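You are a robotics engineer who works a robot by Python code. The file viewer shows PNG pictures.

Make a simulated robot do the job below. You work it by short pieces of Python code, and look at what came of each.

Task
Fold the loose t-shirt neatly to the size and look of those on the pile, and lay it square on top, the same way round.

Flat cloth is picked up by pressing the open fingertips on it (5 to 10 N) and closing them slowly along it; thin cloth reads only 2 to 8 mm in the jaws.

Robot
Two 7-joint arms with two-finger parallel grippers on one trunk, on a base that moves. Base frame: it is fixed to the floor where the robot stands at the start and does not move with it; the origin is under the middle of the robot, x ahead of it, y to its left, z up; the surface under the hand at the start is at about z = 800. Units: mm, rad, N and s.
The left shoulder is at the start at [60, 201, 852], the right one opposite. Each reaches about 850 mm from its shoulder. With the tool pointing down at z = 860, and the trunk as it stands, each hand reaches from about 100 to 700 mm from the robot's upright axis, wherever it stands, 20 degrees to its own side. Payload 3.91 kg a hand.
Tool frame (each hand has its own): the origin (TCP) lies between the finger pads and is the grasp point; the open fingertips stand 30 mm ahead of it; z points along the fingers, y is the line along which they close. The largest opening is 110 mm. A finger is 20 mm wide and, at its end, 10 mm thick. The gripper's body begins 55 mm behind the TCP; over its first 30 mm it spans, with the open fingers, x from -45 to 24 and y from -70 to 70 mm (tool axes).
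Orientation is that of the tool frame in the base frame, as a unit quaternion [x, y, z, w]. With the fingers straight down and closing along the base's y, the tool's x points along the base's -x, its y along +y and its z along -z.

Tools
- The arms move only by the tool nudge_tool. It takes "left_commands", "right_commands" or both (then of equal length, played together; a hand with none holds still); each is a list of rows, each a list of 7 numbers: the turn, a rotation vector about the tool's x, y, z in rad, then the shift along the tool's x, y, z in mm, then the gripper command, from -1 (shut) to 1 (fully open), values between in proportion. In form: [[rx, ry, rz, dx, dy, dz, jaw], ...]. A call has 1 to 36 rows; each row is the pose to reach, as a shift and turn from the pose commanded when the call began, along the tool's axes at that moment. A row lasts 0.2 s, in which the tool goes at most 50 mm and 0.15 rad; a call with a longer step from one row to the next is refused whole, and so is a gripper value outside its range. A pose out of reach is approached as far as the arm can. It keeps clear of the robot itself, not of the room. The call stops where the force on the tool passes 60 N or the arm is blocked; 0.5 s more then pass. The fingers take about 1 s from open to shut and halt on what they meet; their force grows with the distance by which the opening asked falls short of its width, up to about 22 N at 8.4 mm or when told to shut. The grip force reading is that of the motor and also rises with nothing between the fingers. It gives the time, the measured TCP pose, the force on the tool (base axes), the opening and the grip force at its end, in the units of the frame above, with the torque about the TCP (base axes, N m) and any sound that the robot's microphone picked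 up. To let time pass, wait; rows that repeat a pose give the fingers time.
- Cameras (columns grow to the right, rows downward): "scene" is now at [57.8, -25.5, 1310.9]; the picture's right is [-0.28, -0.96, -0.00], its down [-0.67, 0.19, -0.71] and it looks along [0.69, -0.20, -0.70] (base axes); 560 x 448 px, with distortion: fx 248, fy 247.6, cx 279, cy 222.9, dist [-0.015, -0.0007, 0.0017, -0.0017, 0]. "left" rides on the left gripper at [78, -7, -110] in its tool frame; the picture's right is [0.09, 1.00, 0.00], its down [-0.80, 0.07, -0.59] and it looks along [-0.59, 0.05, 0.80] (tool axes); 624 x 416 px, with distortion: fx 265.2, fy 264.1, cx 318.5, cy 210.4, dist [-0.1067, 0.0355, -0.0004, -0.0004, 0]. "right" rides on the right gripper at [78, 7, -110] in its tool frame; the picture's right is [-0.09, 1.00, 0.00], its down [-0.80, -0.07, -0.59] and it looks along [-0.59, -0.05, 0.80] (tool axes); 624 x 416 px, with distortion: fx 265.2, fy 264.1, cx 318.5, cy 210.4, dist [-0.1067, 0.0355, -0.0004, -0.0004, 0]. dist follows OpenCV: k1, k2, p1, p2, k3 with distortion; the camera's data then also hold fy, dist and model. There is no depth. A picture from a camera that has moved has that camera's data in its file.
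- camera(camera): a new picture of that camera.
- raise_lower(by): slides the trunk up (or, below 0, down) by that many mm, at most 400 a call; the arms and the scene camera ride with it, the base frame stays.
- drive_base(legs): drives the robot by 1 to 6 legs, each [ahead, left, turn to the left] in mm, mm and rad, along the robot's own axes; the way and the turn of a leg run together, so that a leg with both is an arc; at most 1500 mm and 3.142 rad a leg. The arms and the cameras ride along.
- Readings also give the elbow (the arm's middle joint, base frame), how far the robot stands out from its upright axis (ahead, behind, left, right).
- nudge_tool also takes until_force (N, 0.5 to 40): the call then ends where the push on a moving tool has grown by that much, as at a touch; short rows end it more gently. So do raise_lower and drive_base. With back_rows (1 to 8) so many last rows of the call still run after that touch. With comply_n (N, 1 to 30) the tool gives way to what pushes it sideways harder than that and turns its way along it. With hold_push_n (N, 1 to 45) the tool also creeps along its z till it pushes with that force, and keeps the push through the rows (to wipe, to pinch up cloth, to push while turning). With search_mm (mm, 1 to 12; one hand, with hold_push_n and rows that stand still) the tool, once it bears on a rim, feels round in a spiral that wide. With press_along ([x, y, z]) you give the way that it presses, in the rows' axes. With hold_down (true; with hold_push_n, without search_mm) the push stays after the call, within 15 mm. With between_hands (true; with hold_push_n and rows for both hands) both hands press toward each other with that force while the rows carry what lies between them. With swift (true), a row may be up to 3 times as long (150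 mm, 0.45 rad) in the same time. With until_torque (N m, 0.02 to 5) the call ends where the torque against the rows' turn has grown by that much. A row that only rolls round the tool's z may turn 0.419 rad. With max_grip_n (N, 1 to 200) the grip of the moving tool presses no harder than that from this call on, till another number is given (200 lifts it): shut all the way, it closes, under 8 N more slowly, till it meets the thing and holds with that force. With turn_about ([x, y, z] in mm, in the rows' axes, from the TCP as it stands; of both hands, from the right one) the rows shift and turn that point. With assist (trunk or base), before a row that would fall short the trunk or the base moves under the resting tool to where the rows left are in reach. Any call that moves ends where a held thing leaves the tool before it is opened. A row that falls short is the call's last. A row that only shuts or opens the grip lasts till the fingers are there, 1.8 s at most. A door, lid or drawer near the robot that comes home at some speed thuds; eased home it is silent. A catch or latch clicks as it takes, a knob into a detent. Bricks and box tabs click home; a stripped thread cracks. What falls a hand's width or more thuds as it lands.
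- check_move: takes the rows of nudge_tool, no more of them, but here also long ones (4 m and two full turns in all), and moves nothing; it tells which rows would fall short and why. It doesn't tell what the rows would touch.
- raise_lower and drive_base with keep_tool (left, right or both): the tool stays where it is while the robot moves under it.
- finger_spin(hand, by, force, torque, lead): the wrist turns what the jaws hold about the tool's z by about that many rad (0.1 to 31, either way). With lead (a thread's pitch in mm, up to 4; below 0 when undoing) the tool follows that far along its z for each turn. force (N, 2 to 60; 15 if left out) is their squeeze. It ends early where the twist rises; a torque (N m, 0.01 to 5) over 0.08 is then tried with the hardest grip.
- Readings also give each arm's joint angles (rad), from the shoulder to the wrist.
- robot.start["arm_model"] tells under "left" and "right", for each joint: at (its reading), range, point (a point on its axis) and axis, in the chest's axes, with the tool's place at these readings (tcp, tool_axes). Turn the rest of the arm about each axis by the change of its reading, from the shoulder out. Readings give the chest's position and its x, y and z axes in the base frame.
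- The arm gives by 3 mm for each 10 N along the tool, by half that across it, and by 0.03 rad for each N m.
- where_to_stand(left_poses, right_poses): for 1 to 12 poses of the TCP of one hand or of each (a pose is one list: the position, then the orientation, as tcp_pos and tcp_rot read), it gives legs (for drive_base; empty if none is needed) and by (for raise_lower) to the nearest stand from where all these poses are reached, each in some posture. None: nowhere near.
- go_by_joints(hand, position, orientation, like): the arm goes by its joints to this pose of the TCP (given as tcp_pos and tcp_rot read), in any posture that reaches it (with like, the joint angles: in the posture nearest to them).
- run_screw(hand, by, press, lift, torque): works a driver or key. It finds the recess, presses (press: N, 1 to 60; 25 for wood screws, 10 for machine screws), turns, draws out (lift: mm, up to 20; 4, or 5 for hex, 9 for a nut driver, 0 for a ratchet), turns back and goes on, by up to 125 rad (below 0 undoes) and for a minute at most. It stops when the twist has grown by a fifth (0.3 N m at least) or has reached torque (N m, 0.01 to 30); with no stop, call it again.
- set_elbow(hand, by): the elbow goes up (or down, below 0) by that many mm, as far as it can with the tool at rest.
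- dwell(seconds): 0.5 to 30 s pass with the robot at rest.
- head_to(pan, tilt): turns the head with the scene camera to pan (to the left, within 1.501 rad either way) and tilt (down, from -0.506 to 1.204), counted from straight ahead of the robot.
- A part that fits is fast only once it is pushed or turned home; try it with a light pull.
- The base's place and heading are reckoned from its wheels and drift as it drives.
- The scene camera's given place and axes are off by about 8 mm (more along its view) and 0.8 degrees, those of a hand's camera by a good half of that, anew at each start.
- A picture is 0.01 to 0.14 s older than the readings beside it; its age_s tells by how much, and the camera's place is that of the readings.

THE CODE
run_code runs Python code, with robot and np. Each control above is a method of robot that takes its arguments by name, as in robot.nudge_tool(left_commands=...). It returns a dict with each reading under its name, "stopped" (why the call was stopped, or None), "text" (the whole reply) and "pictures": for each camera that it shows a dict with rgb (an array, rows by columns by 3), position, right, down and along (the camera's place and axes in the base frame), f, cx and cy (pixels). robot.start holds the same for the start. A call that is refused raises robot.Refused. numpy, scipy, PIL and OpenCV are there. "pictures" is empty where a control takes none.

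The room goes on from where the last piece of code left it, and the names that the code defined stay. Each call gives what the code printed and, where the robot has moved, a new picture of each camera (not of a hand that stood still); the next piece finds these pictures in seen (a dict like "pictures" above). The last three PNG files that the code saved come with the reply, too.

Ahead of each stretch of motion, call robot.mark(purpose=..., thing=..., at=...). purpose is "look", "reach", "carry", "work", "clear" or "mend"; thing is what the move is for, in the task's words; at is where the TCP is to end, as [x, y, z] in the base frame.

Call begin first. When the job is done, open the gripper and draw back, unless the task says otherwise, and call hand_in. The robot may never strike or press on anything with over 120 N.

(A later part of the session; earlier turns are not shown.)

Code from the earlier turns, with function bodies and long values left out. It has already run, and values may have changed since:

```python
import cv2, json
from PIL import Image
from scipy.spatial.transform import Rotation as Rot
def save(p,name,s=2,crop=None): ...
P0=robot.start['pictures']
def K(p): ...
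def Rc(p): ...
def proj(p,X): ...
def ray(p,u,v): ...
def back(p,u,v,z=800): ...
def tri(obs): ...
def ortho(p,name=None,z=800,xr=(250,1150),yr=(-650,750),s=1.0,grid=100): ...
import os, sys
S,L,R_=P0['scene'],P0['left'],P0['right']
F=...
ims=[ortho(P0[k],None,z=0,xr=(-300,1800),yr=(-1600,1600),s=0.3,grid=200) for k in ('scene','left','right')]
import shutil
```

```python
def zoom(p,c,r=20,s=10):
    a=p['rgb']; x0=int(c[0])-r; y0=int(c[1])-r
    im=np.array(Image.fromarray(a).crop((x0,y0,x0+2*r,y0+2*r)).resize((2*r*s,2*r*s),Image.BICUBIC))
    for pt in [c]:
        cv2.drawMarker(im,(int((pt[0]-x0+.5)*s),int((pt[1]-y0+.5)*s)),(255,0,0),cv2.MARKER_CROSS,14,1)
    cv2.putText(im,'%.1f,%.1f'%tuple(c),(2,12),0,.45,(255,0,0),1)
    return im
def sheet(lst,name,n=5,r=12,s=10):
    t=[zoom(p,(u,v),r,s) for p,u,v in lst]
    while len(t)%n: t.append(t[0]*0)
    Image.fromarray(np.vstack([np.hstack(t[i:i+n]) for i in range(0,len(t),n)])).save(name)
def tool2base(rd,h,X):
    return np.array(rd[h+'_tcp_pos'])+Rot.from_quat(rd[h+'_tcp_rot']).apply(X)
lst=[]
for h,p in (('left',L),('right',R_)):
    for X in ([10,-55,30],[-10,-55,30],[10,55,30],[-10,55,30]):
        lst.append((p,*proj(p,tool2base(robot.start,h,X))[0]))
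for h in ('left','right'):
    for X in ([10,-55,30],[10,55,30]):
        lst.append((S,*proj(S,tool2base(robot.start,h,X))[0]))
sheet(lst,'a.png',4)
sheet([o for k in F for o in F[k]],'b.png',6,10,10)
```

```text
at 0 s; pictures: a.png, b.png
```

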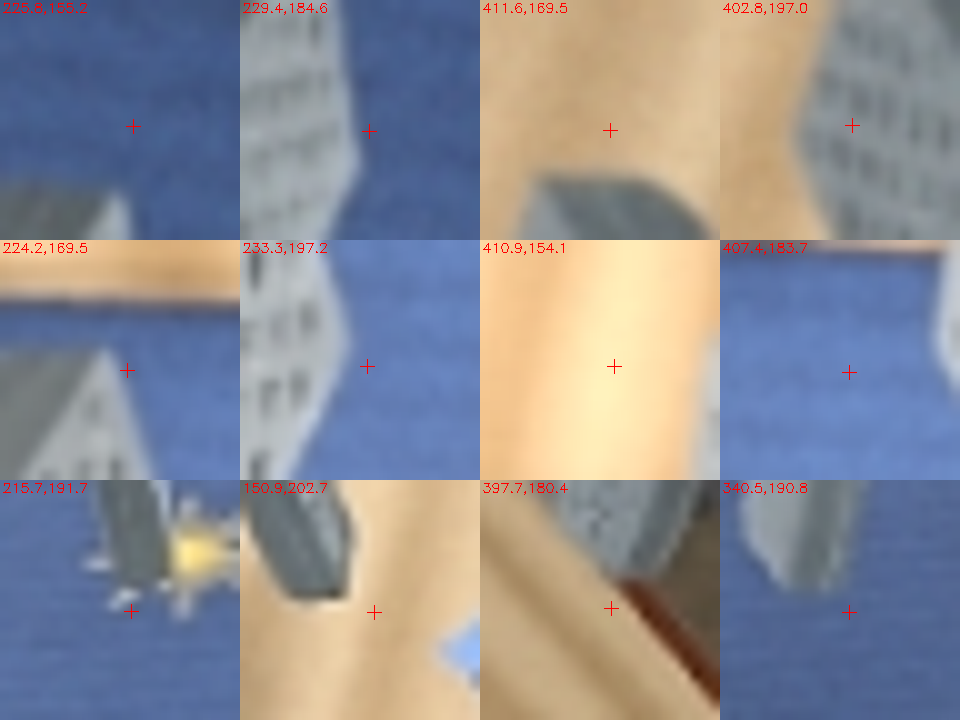

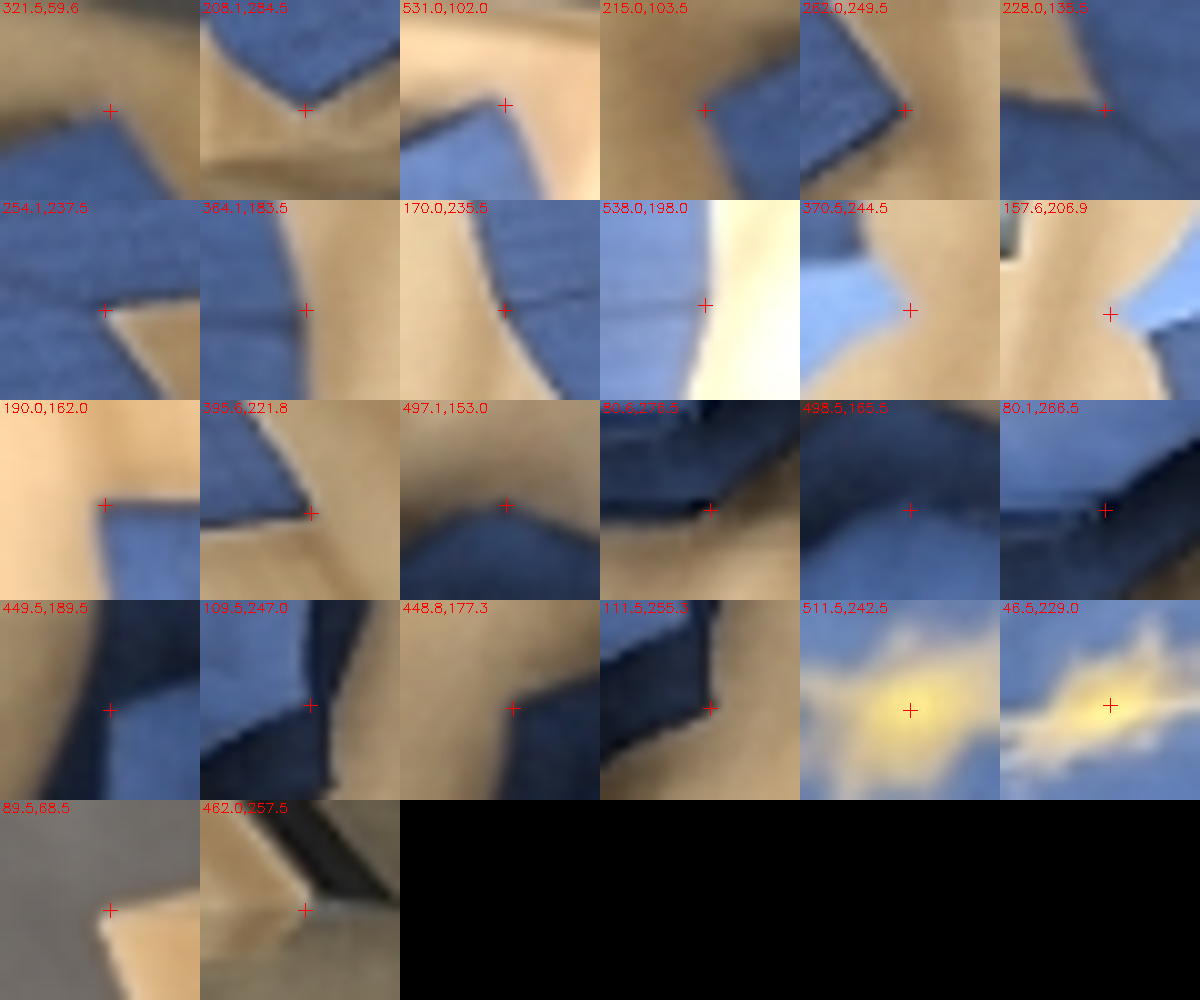

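```python
from scipy.optimize import least_squares
def corr(p,c):
    q=dict(p); R0=Rc(p); R1=Rot.from_rotvec(c[:3]).as_matrix()@R0
    q['right'],q['down'],q['along']=R1; q['position']=p['position']+R0.T@c[3:6]; return q
st=robot.start
known=[('left',L,tool2base(st,'left',[10,-55,30]),224,161.7),('left',L,tool2base(st,'left',[-10,-55,30]),228.5,188.3),
('left',L,tool2base(st,'left',[10,55,30]),404.2,174),('left',L,tool2base(st,'left',[-10,55,30]),397,198.5),
('right',R_,tool2base(st,'right',[10,-55,30]),222.2,167.3),('right',R_,tool2base(st,'right',[-10,-55,30]),231.6,195),
('right',R_,tool2base(st,'right',[10,55,30]),421.3,150.3),('right',R_,tool2base(st,'right',[-10,55,30]),416,181),
('scene',S,tool2base(st,'left',[10,-55,30]),214.6,189.2),('scene',S,tool2base(st,'left',[10,55,30]),148.1,201.3),
('scene',S,tool2base(st,'right',[10,55,30]),338.8,188.9),('scene',S,tool2base(st,'right',[10,-55,30]),399.3,177.5)]
nm={id(S):'scene',id(L):'left',id(R_):'right'}
G={'sleeve_top':(None,[(L,321.5,59.3),(S,208.1,284.5),(R_,530,101.2)]),
'sleeve_low':(None,[(L,214.5,103),(S,262,249.5)]),
'armpit':(2,[(L,228,135.5),(S,254.1,237.5)]),
'shseam':(2,[(L,364.1,185.2),(S,170,235.5),(R_,538.3,198.7)]),
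'neck':(2,[(L,370.5,244.5),(S,157.6,206.9)]),
'hemnear':(2,[(R_,189.3,161.6),(S,395.6,221.8)]),
'pile_sh_bot':(None,[(L,497.1,153),(S,80.6,276.5)]),
'pile_sh_top':(None,[(L,498.5,165.5),(S,80.1,266.5)]),
'pile_neck_top':(None,[(L,449.5,189.5),(S,109.5,247)]),
'pile_neck_bot':(None,[(L,448.8,177.3),(S,111.5,255.3)]),
'pile_star':(None,[(L,511.5,242.5),(S,46.5,229)]),
'pile_farneck_top':(None,[(R_,574.3,249.3),(S,126.3,209.5)]),
'pile_farneck_bot':(None,[(R_,567,237.7),(S,130.8,216.5)]),
'pile_farsh_top':(None,[(R_,574.5,271.3),(S,119.3,193.7)]),
'textL':(2,[(L,237.3,219.5),(S,237.3,201.7),(R_,427.5,241.3)]),
'tablecorner':(0,[(R_,88.3,69.3),(S,462.7,256.3)])}
del G['textL']
names=list(G); cams=['scene','left','right']
def res(x):
    C={c:x[6*i:6*i+6] for i,c in enumerate(cams)}; zt=x[18]; r=[(zt-800)/3]
    for c in cams:
        k=1 if c=='scene' else .6
        r+=list(C[c][:3]/(0.009*k))+list(C[c][3:]/(np.array([5,5,8])*k))
    for c,p,X,u,v in known: r+=list((proj(corr(p,C[c]),X)[0]-[u,v])/(0.8 if c=='scene' else 2))
    for i,n in enumerate(names):
        X=x[19+3*i:22+3*i]
        if G[n][0] is not None: r.append((X[2]-zt-G[n][0])/1.)
        for p,u,v in G[n][1]: r+=list((proj(corr(p,C[nm[id(p)]]),X)[0]-[u,v])/.6)
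    return np.array(r)
x0=np.r_[np.zeros(18),800,np.concatenate([tri(G[n][1])[0] for n in names])]
sol=least_squares(res,x0,x_scale='jac',loss='soft_l1'); x=sol.x
CAL={c:x[6*i:6*i+6] for i,c in enumerate(cams)}
np.set_printoptions(suppress=True,precision=3,linewidth=160)
print(CAL,x[18],sol.cost,np.abs(res(x)).max())
for i,n in enumerate(names): print(n,x[19+3*i:22+3*i].round(1))
def cp(p,c): return corr(p,CAL[c])
ortho(cp(S,'scene'),'a.png',z=802,xr=(250,1200),yr=(-650,750))
ortho(cp(L,'left'),'b.png',z=828,xr=(400,950),yr=(200,750),s=2,grid=50)
ortho(cp(S,'scene'),'c.png',z=828,xr=(400,950),yr=(200,750),s=2,grid=50)
```

```text
{'scene': array([ 0.014, -0.004, -0.003, -0.599, -2.986,  5.457]), 'left': array([ 0.004, -0.004, -0.007,  1.831, -2.404, -5.589]), 'right': array([ 0.002,  0.   ,  0.002, -1.984,  0.341,  8.71 ])} 798.986148445657 15.89473183873308 2.259230699397724
sleeve_top [399.5  44.4 801.7]
sleeve_low [464.5 -99.7 803.9]
armpit [512.9 -87.  800.9]
shseam [584.4 132.4 800.9]
neck [719.9 171.2 801. ]
hemnear [ 454.8 -495.9  801.1]
pile_sh_bot [500.5 331.  810.6]
pile_sh_top [510.9 324.  834.4]
pile_neck_top [571.3 275.3 815.9]
pile_neck_bot [557.2 275.8 799.1]
pile_star [672.5 442.8 828.8]
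pile_farneck_top [712.2 252.4 821.5]
pile_farneck_bot [698.8 246.5 799.8]
pile_farsh_top [773.6 274.3 834.6]
tablecorner [ 299.9 -591.8  799. ]
at 0 s; pictures: a.png, b.png, c.png
```

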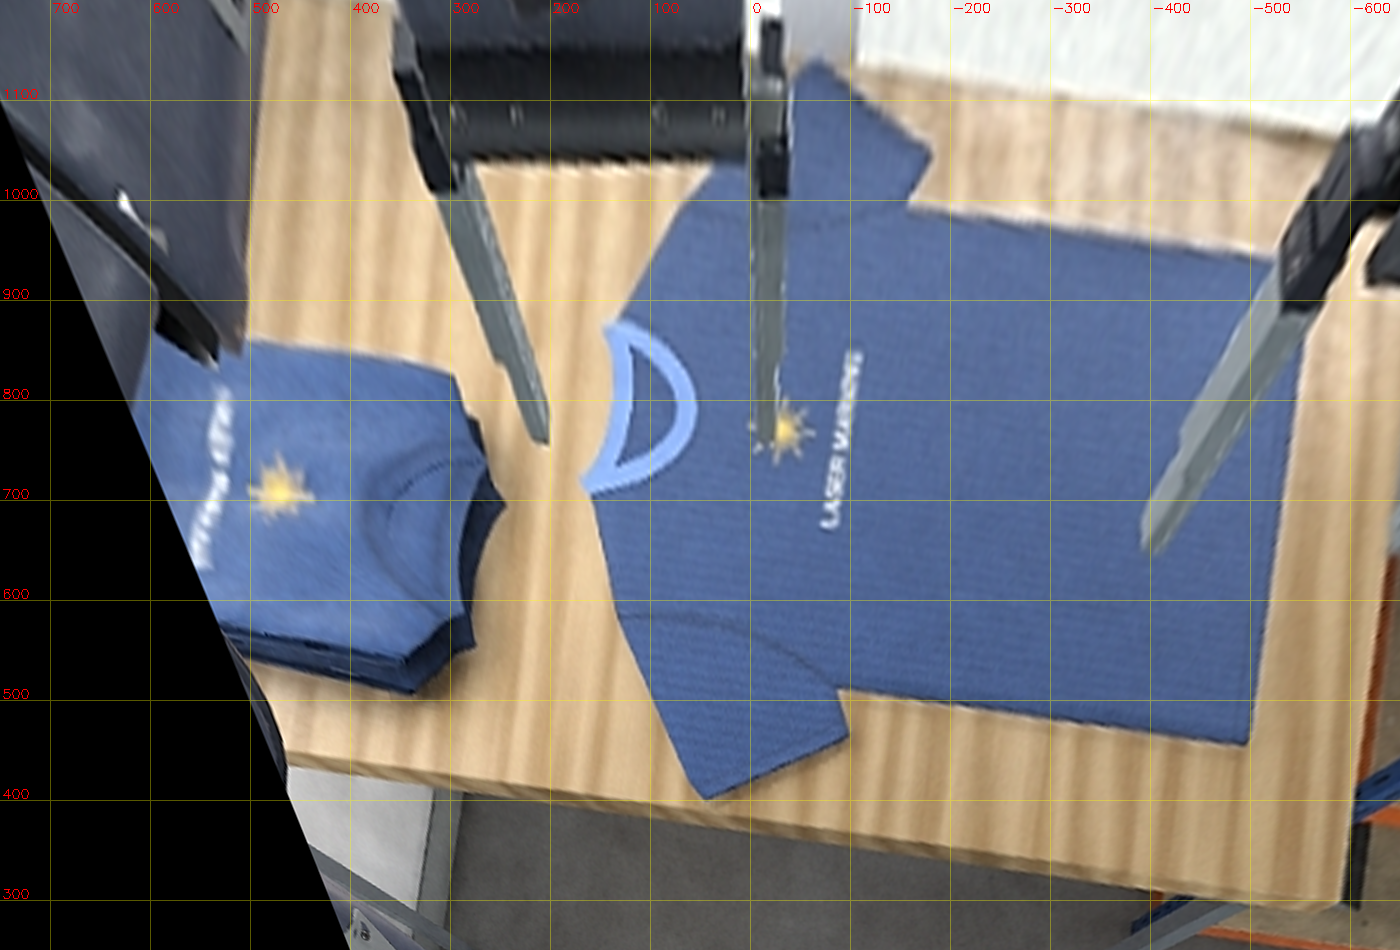

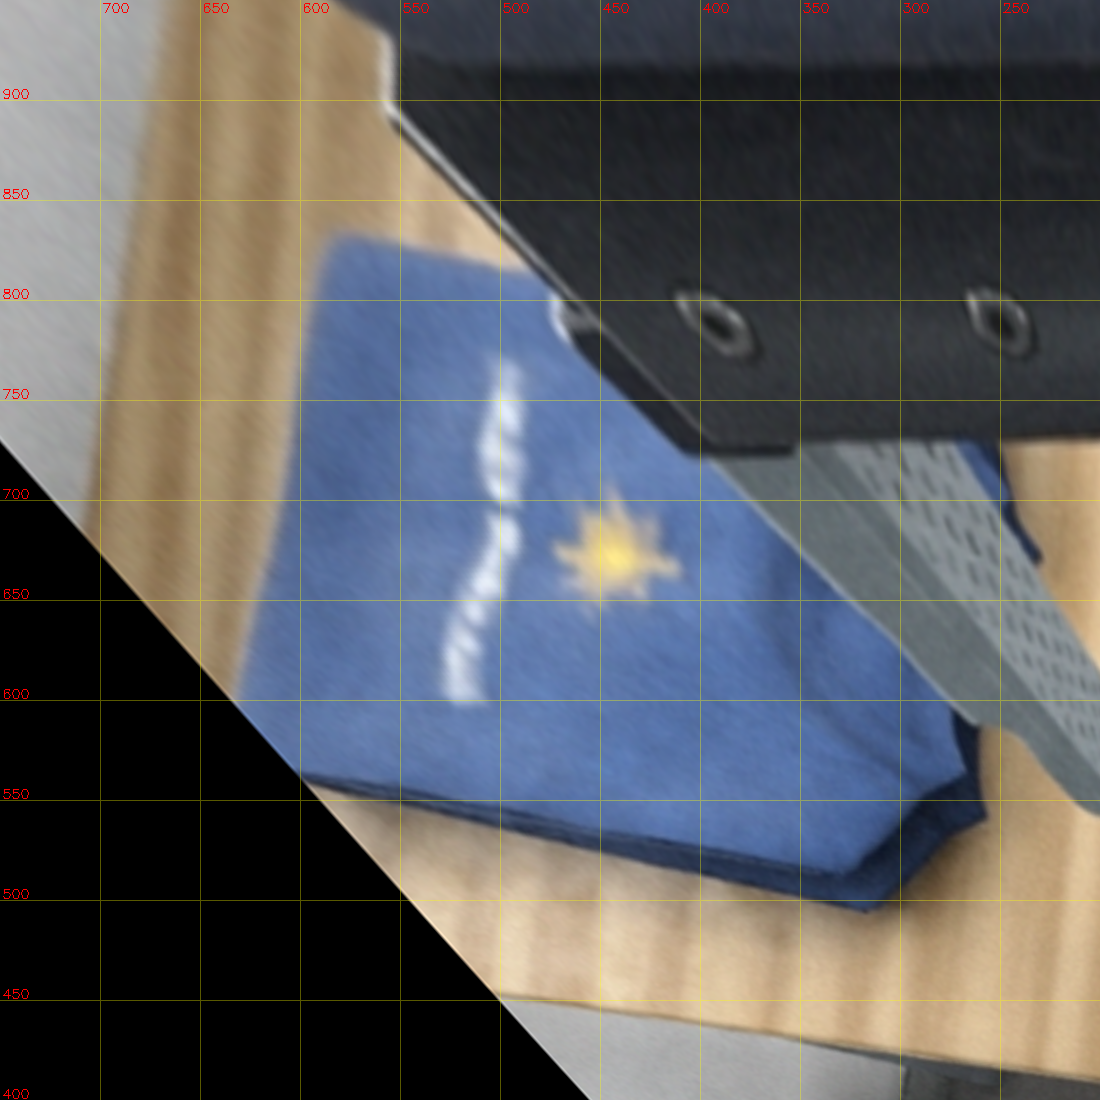

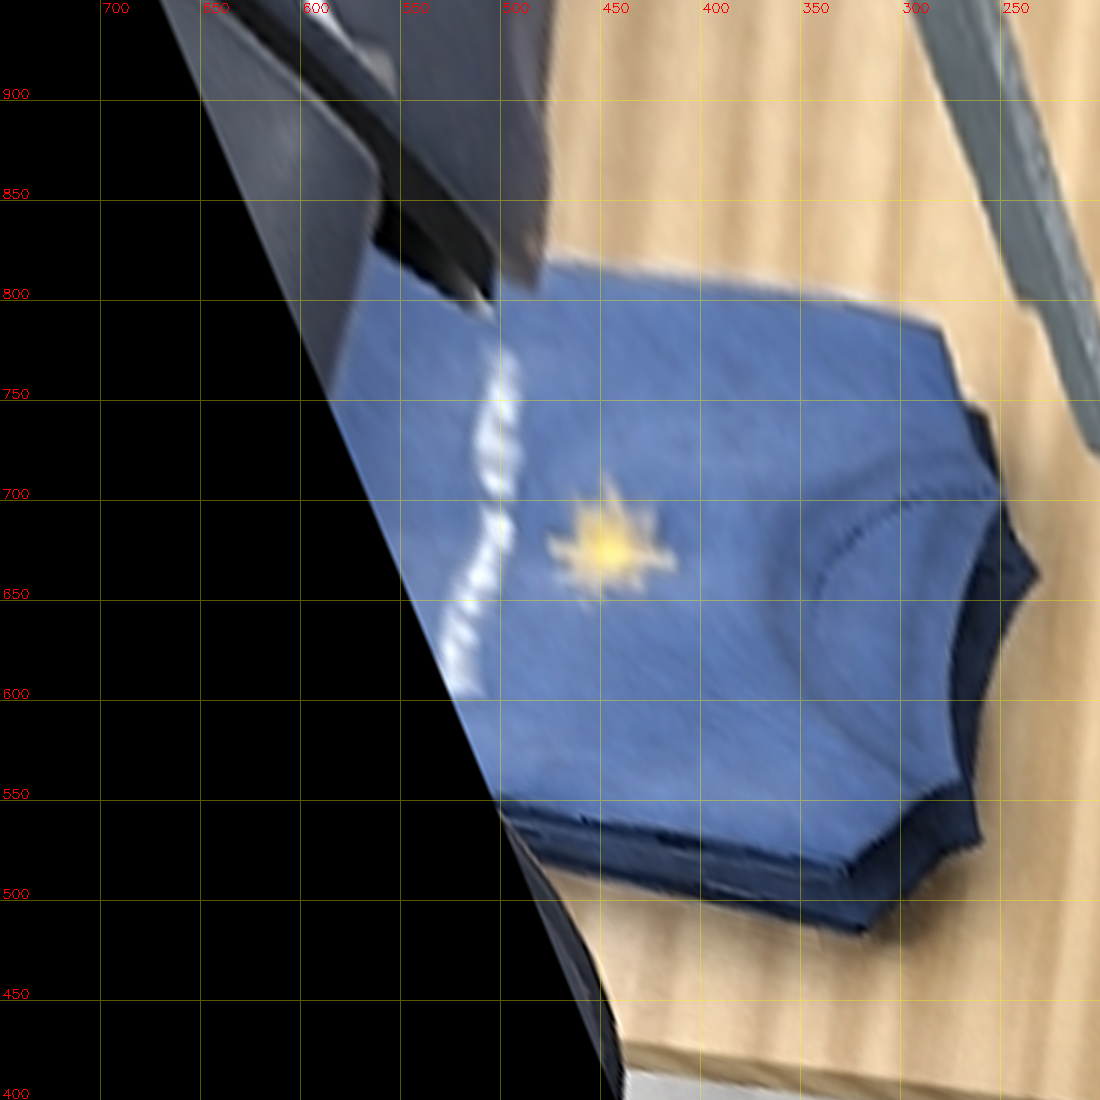

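```python
TH=np.radians(8.1)
RT=Rot.from_euler('z',-TH)      # table axes -> base
def T2B(p): return RT.apply(p)
def B2T(p): return RT.inv().apply(p)
def leg_to(rd,U,V,hd):
    x0,y0,h0=rd['robot x, y, heading']; x1,y1,_=T2B([U,V,0]); dh=(hd-TH)-h0
    d=Rot.from_euler('z',-h0).apply([x1-x0,y1-y0,0])[:2]
    if abs(dh)>1e-6:
        M=np.array([[np.sin(dh),-(1-np.cos(dh))],[1-np.cos(dh),np.sin(dh)]])/dh; d=np.linalg.solve(M,d)
    return [float(d[0]),float(d[1]),float(dh)]
def orthoT(p,name=None,z=802,ur=(330,1200),vr=(-560,820),s=1.0,grid=50):
    q=dict(p)
    for k in ('position','right','down','along'): q[k]=B2T(p[k])
    return ortho(q,name,z,ur,vr,s,grid)
def backT(p,u,v,z=802): return B2T(back(p,u,v,z))
robot.mark(purpose='reach',thing='loose t-shirt',at=[float(a) for a in T2B([628,212,832])])
r=robot.raise_lower(by=250)
lg=leg_to(r,125,-93,0); print(lg)
r=robot.drive_base(legs=[lg]); print(r['text'])
r=robot.head_to(pan=0.0,tilt=0.95); print(r['text'])
```

```text
[123.33713415825774, -102.36266622154938, -0.1403716694115407]
time: 5.3
left_tcp_pos: [559.2, -131.3, 1318.5]
left_tcp_rot: [0.071, 0.998, 0.0, -0.002]
left_wrist_force: [-0.1, 0.0, -0.3]
left_wrist_torque: [0.02, -0.03, 0.01]
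left_grip_width: 110.0
left_gripper_force: 0.1
left_joint angles: [-0.677, 0.548, -0.038, 0.85, -0.276, 1.946, 0.567]
left_elbow: [337.0, 59.0, 1410.0]
right_tcp_pos: [429.1, -425.4, 1342.9]
right_tcp_rot: [0.071, 0.998, 0.001, -0.002]
right_wrist_force: [0.5, 0.1, -0.3]
right_wrist_torque: [-0.03, 0.05, 0.01]
right_grip_width: 110.0
right_gripper_force: 0.2
right_joint angles: [-0.244, 0.042, 0.056, 1.182, -0.37, 1.998, 0.161]
right_elbow: [143.0, -429.0, 1420.0]
trunk travel left (down, up): [-545.0, 45.0]
robot x, y, heading: [112.8, -109.6, -0.144]
stands out: [500.0, 290.0, 300.0, 380.0]
chest position: [115.7, -109.4, 1101.3]
chest axes: [[0.9901, -0.1401, -0.0018], [0.1402, 0.9901, 0.0009], [0.0017, -0.0011, 1.0]]
head pan, tilt: [-0.281, 0.773]
time: 6.5
left_tcp_pos: [558.6, -130.8, 1318.8]
left_tcp_rot: [0.071, 0.998, 0.0, -0.001]
left_wrist_force: [-0.2, 0.0, 0.1]
left_wrist_torque: [0.01, -0.02, 0.0]
left_grip_width: 110.0
left_gripper_force: 0.0
left_joint angles: [-0.677, 0.546, -0.037, 0.852, -0.278, 1.946, 0.567]
left_elbow: [336.0, 59.0, 1411.0]
right_tcp_pos: [428.5, -424.7, 1343.3]
right_tcp_rot: [0.071, 0.998, 0.001, -0.001]
right_wrist_force: [0.1, 0.0, -0.1]
right_wrist_torque: [-0.01, 0.0, 0.0]
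right_grip_width: 110.0
right_gripper_force: 0.0
right_joint angles: [-0.246, 0.042, 0.056, 1.183, -0.37, 1.998, 0.161]
right_elbow: [143.0, -429.0, 1420.0]
trunk travel left (down, up): [-545.0, 45.0]
robot x, y, heading: [112.8, -109.6, -0.144]
stands out: [500.0, 290.0, 300.0, 380.0]
chest position: [115.3, -109.0, 1101.3]
chest axes: [[0.9901, -0.1401, -0.0015], [0.1401, 0.9901, 0.0006], [0.0014, -0.0008, 1.0]]
head pan, tilt: [0.0, 0.949]
at 6 s; pictures: scene, right, left
```

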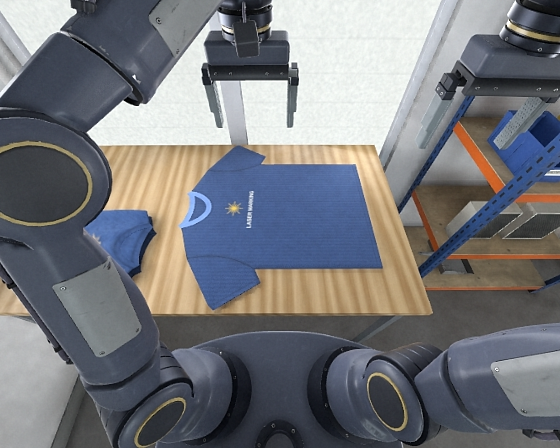

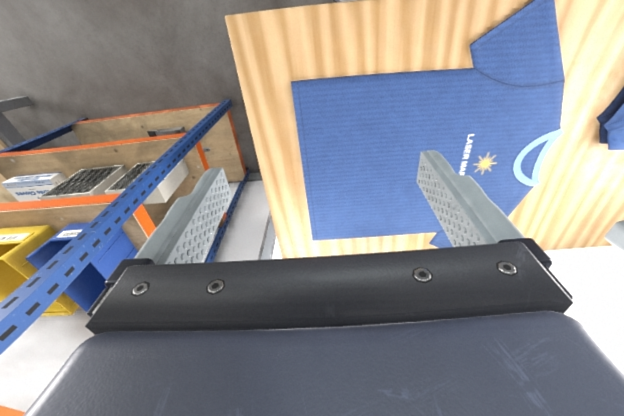

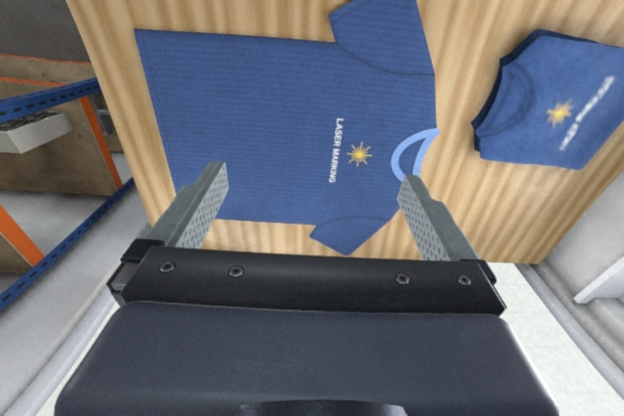

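```python
P1=dict(seen); R1=r
for k in P1: orthoT(cp(P1[k],k),k+'_o.png')
```

```text
at 6 s; pictures: scene_o.png, right_o.png, left_o.png
```

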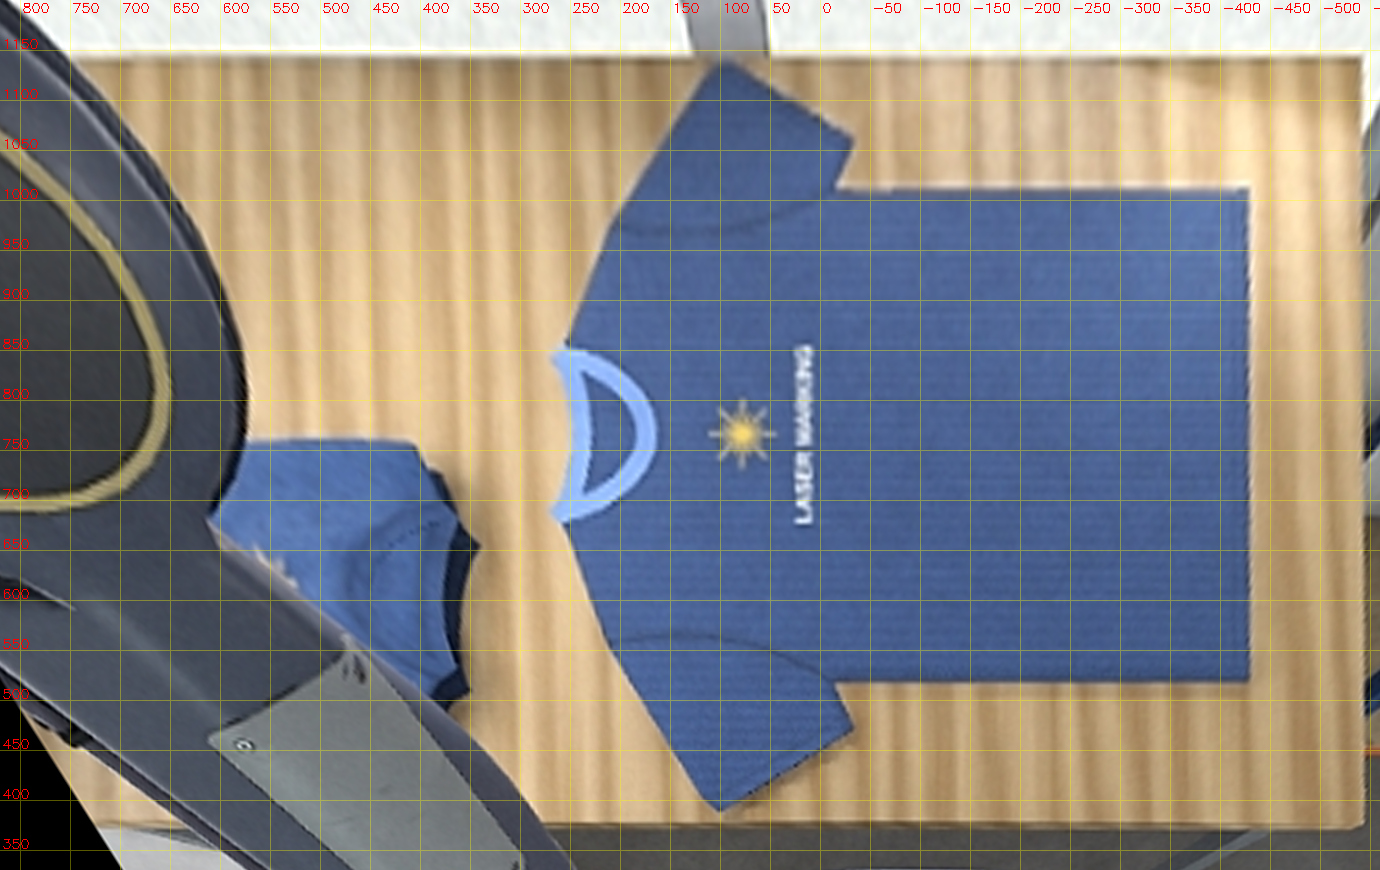

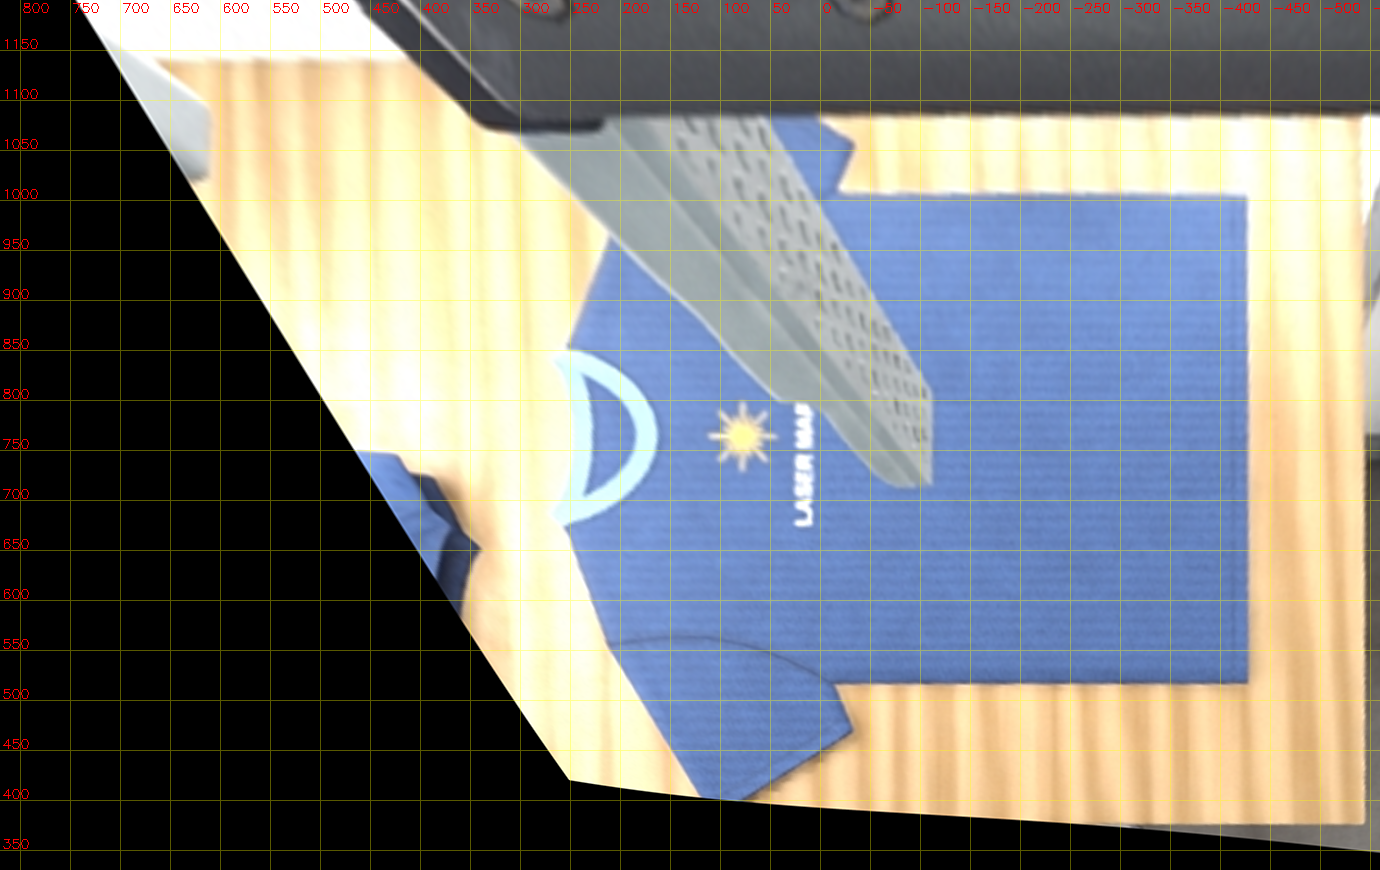

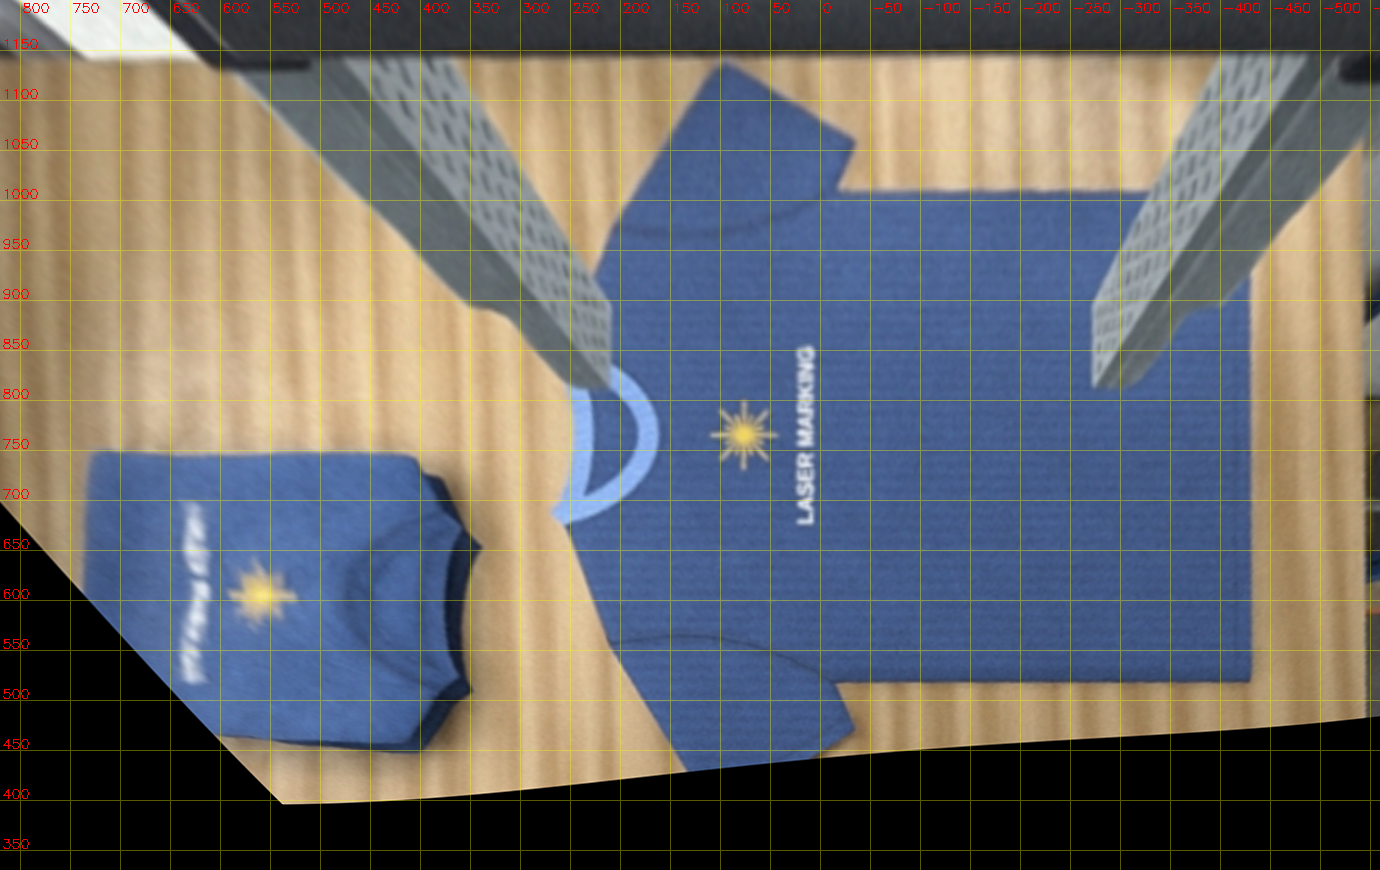

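```python
from scipy.spatial.transform import Slerp
from scipy.interpolate import PchipInterpolator
D=Rot.from_matrix(np.diag([-1.,1,-1]))
def ori(yaw,tu=0,tv=0):
    # yaw (deg) of the down-pointing tool; tu: fingers lean toward +U; tv: toward +V
    return Rot.from_euler('y',-tu,degrees=True)*Rot.from_euler('x',tv,degrees=True)*Rot.from_euler('z',yaw,degrees=True)*D
def cur(h,rd=None):
    rd=rd or LAST
    return B2T(rd[h+'_tcp_pos']), RT.inv()*Rot.from_quat(rd[h+'_tcp_rot'])
def tip(h,rd=None):
    p,R=cur(h,rd); return p+R.apply([0,0,30])
def jaw(w): return float(np.clip(w/55-1,-1,1))
def rows_from(h,poses,base=None):
    p0,R0=base or cur(h); out=[]
    for p,R,w in poses:
        out.append([float(a) for a in np.r_[(R0.inv()*R).as_rotvec(),R0.inv().apply(np.array(p)-p0),jaw(w)]])
    return out
def ease(n,a=0.25):
    t=np.linspace(0,1,400); v=np.minimum(1,np.minimum(t/a+.08,(1-t)/a+.08)); s=np.r_[0,np.cumsum((v[1:]+v[:-1])/2)]; s/=s[-1]
    return np.interp(np.arange(1,n+1)/n,t,s)
def tippath(keys,n,ts=None,a=0.25):
    # keys: [U,V,Z of the fingertips, yaw,tu,tv, opening]
    k=np.array(keys,float)
    if ts is None:
        d=np.r_[0,np.cumsum(np.maximum(np.linalg.norm(np.diff(k[:,:3],axis=0),axis=1),1e-3))]; ts=d/d[-1]
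    f=PchipInterpolator(ts,k); out=[]
    for q in f(ease(n,a)):
        R=ori(*q[3:6]); out.append((q[:3]-R.apply([0,0,30]),R,q[6]))
    return out
def steps(rows):
    a=np.array([[0]*7]+rows); 
    return round(np.linalg.norm(np.diff(a[:,3:6],axis=0),axis=1).max(),1), round(max((Rot.from_rotvec(a[i,:3]).inv()*Rot.from_rotvec(a[i+1,:3])).magnitude() for i in range(len(rows))),3)
def show(r):
    print('t',r['time'],'stopped:',r['stopped'])
    for h in ('left','right'):
        p,R=cur(h,r)
        print(h,'tip',tip(h,r).round(1),'z-axis',R.apply([0,0,1]).round(2),'x-axis',R.apply([1,0,0]).round(2),'F',B2T(r[h+'_wrist_force']).round(1),'w',r[h+'_grip_width'],'gf',r[h+'_gripper_force'],'elbow',B2T(r[h+'_elbow']).round(),'q',r[h+'_joint angles'])
def mk(pl,pr):
    kw={}
    if pl: kw['left_commands']=rows_from('left',pl)
    if pr: kw['right_commands']=rows_from('right',pr)
    return kw
def go(pl,pr,**opt):
    global LAST
    r=robot.nudge_tool(**mk(pl,pr),**opt); LAST=r; show(r); return r
def chk(pl,pr):
    kw=mk(pl,pr); print([steps(v) for v in kw.values()]); c=robot.check_move(**kw); print(c['text'])
def mark(purpose,thing,p): robot.mark(purpose=purpose,thing=thing,at=[float(a) for a in T2B(p)])
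LAST=R1
l0=tip('left'); r0=tip('right'); print(l0,r0)
pl=tippath([[*l0,0,0,0,110],[615,160,980,-65,0,0,65],[625.5,210,850,-90,0,0,52],[625.5,210,809,-90,0,0,52]],20)
pr=tippath([[*r0,0,0,0,110],[600,-395,990,65,0,0,65],[625.5,-403,850,90,0,0,52],[625.5,-403,809,90,0,0,52]],20)
chk(pl,pr)
```

```text
[ 571.397  -50.792 1288.8  ] [ 484.002 -360.031 1313.3  ]
[(np.float64(36.6), 0.142), (np.float64(33.8), 0.134)]
every row is in reach
at 6 s; pictures: scene
```

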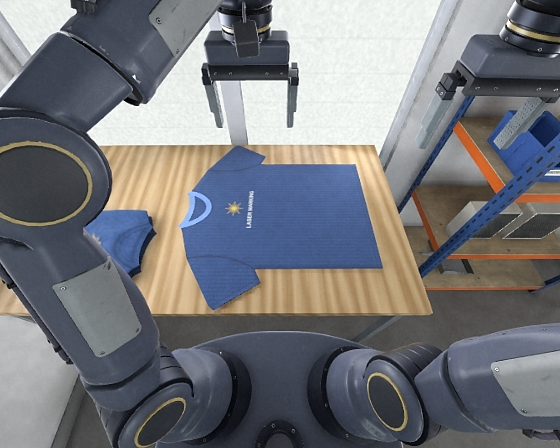

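```python
mark('reach','loose t-shirt, near fold line',[625.5,210,839])
r=go(pl,pr)
```

```text
t 11.6 stopped: None
left tip [624.2 210.3 809.7] z-axis [ 0.  0. -1.] x-axis [0. 1. 0.] F [-0.1  0.1 -0.1] w 53.0 gf 0.1 elbow [ 432.  246. 1292.] q [0.25, 0.841, -0.007, 1.623, -0.562, 0.658, -1.379]
right tip [ 624.3 -402.8  809.6] z-axis [-0. -0. -1.] x-axis [ 0. -1.  0.] F [ 0.1  0.2 -0.2] w 52.1 gf 0.1 elbow [ 431. -433. 1291.] q [0.269, 0.84, -0.012, 1.607, -0.546, 0.67, -1.421]
at 12 s; pictures: scene, right, left
```

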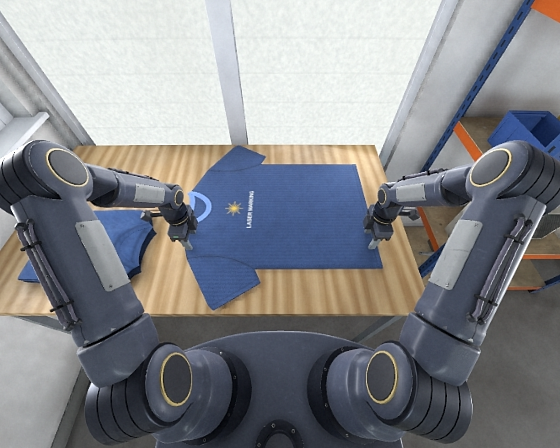

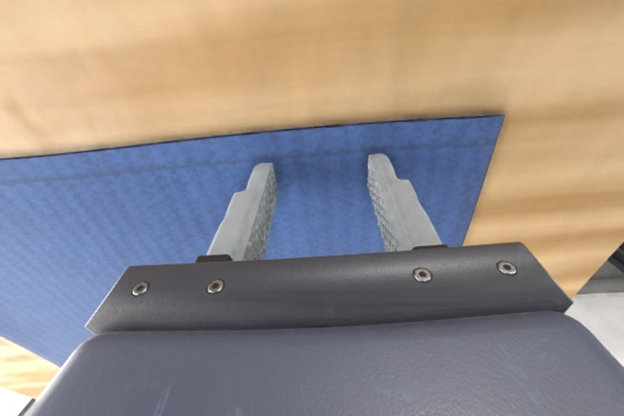

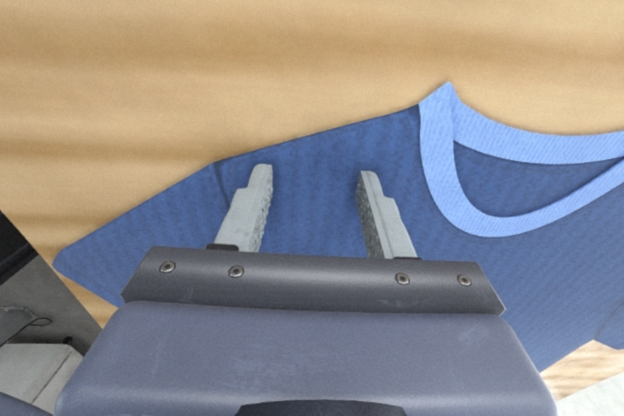

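```python
P2=dict(seen)
save(P2['left'],'a.png',4,(350,60,624,260))
save(P2['right'],'b.png',4,(250,90,530,250))
a=orthoT(cp(P2['left'],'left'),None,802,(480,800),(130,300),3); b=orthoT(cp(P2['right'],'right'),None,802,(480,800),(-470,-300),3)
Image.fromarray(np.hstack([a,b])).save('c.png')
```

```text
at 12 s; pictures: a.png, b.png, c.png
```

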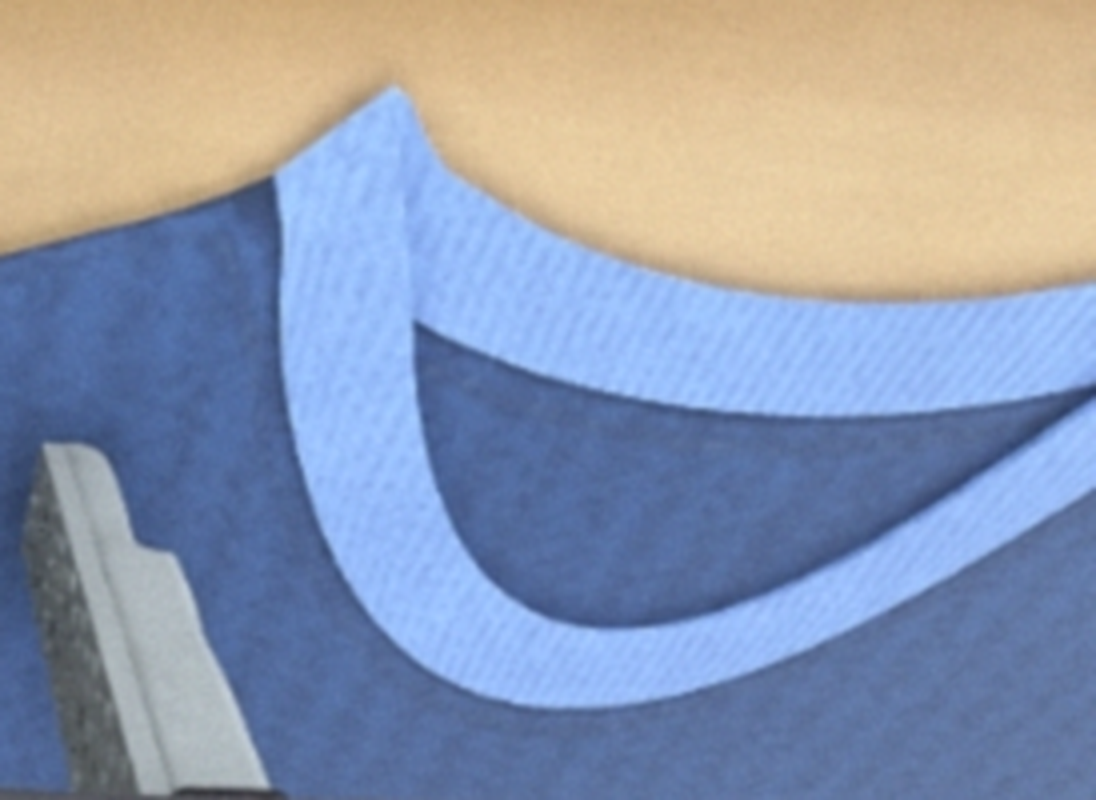

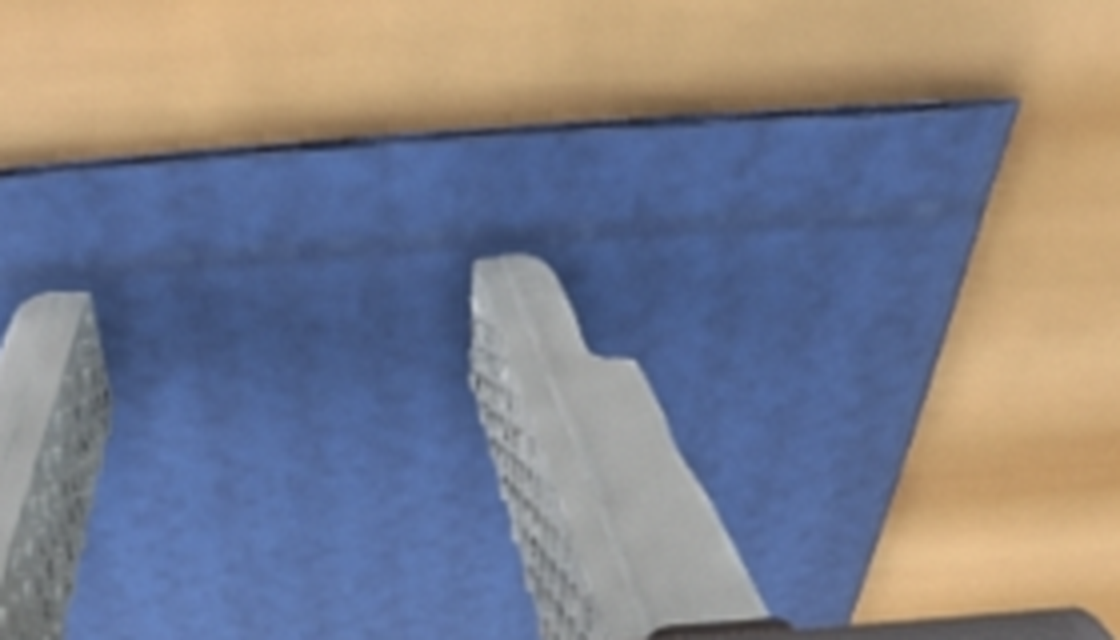

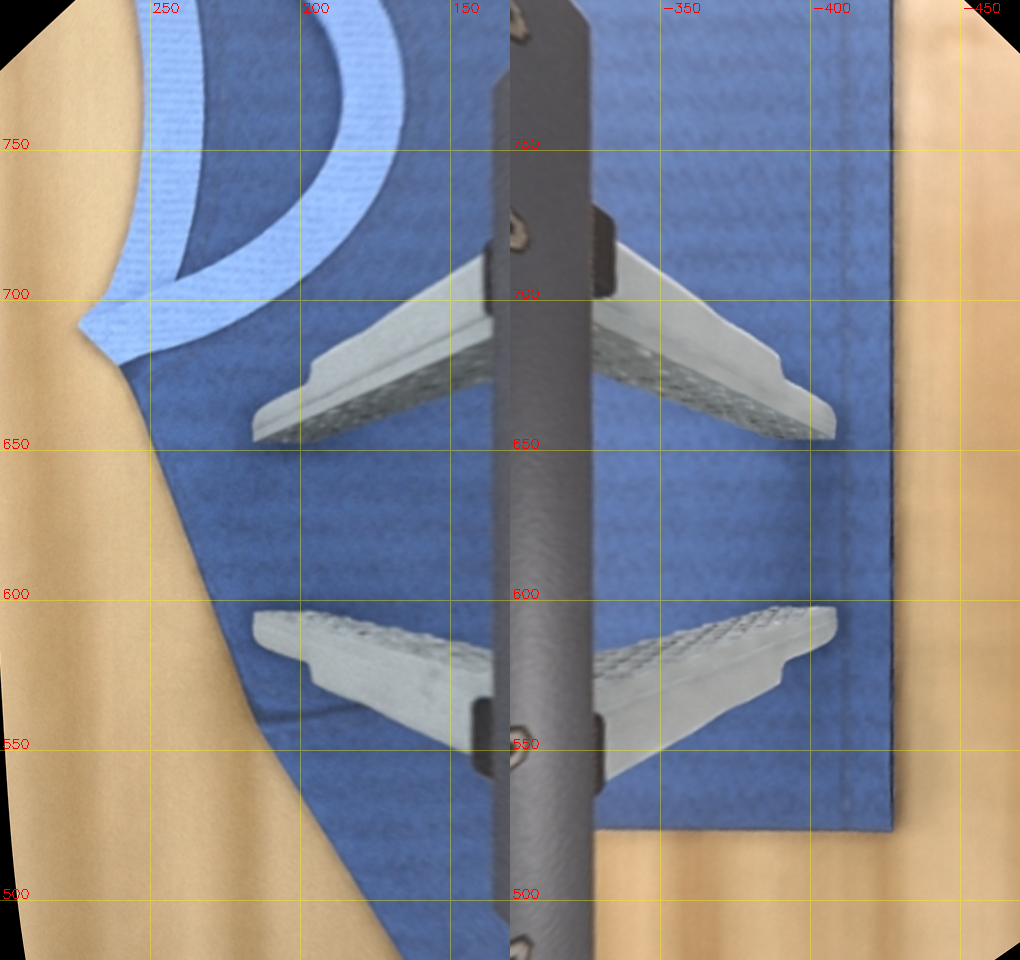

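```python
mark('reach','loose t-shirt, near fold line',[625.5,210,831])
rows=[[0,0,0,0,0,3,jaw(52)],[0,0,0,0,0,5,jaw(52)]]+[[0,0,0,0,0,5,jaw(52)]]*4+[[0,0,0,0,0,5,jaw(w)] for w in (47,42,37,32,27,22,17,12,6,0,0)]
r=robot.nudge_tool(left_commands=rows,right_commands=rows,hold_push_n=8); LAST=r; show(r); print(r['text'][:300])
```

```text
t 21.9 stopped: None
left tip [625.7 210.4 802.5] z-axis [-0.  0. -1.] x-axis [-0.  1.  0.] F [-0.2 -0.2  8.7] w 6.6 gf 3.4 elbow [ 437.  246. 1286.] q [0.251, 0.864, -0.009, 1.606, -0.565, 0.654, -1.377]
right tip [ 625.9 -402.6  802.2] z-axis [ 0.  0. -1.] x-axis [ 0. -1. -0.] F [0.7 0.3 7.6] w 7.9 gf 5.0 elbow [ 435. -433. 1285.] q [0.272, 0.86, -0.012, 1.597, -0.55, 0.656, -1.419]
time: 21.9
left_tcp_pos: [649.1, 120.1, 832.5]
left_tcp_rot: [0.755, 0.656, 0.001, -0.001]
left_wrist_force: [-0.2, -0.2, 8.7]
left_mean force: [-0.13, -0.54, 8.08]
left_wrist_torque: [0.0, -0.03, 0.01]
left_grip_width: 6.6
left_gripper_force: 3.4
left_joint angles: [0.251, 0.864, -0.009, 1.606, -0.
at 22 s; pictures: scene, right, left
```

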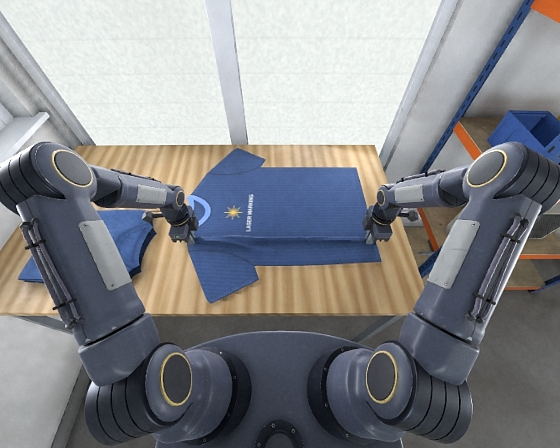

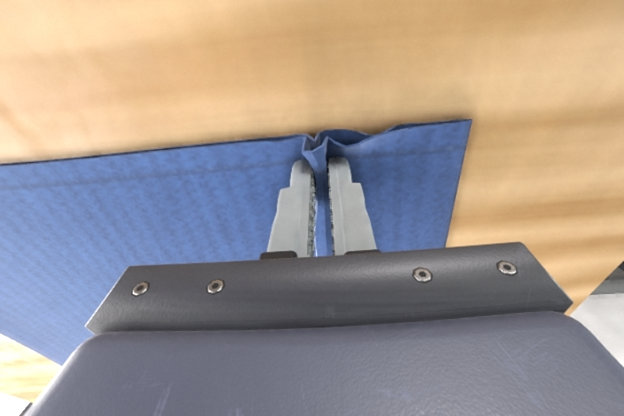

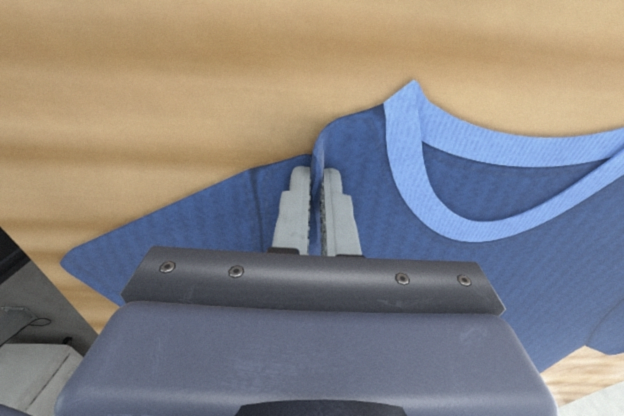

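```python
P3=dict(seen)
save(P3['right'],'a.png',9,(260,100,410,200))
save(P3['left'],'b.png',7,(250,90,400,240))
save(P3['scene'],'c.png',5,(160,135,410,320))
```

```text
at 22 s; pictures: a.png, b.png, c.png
```

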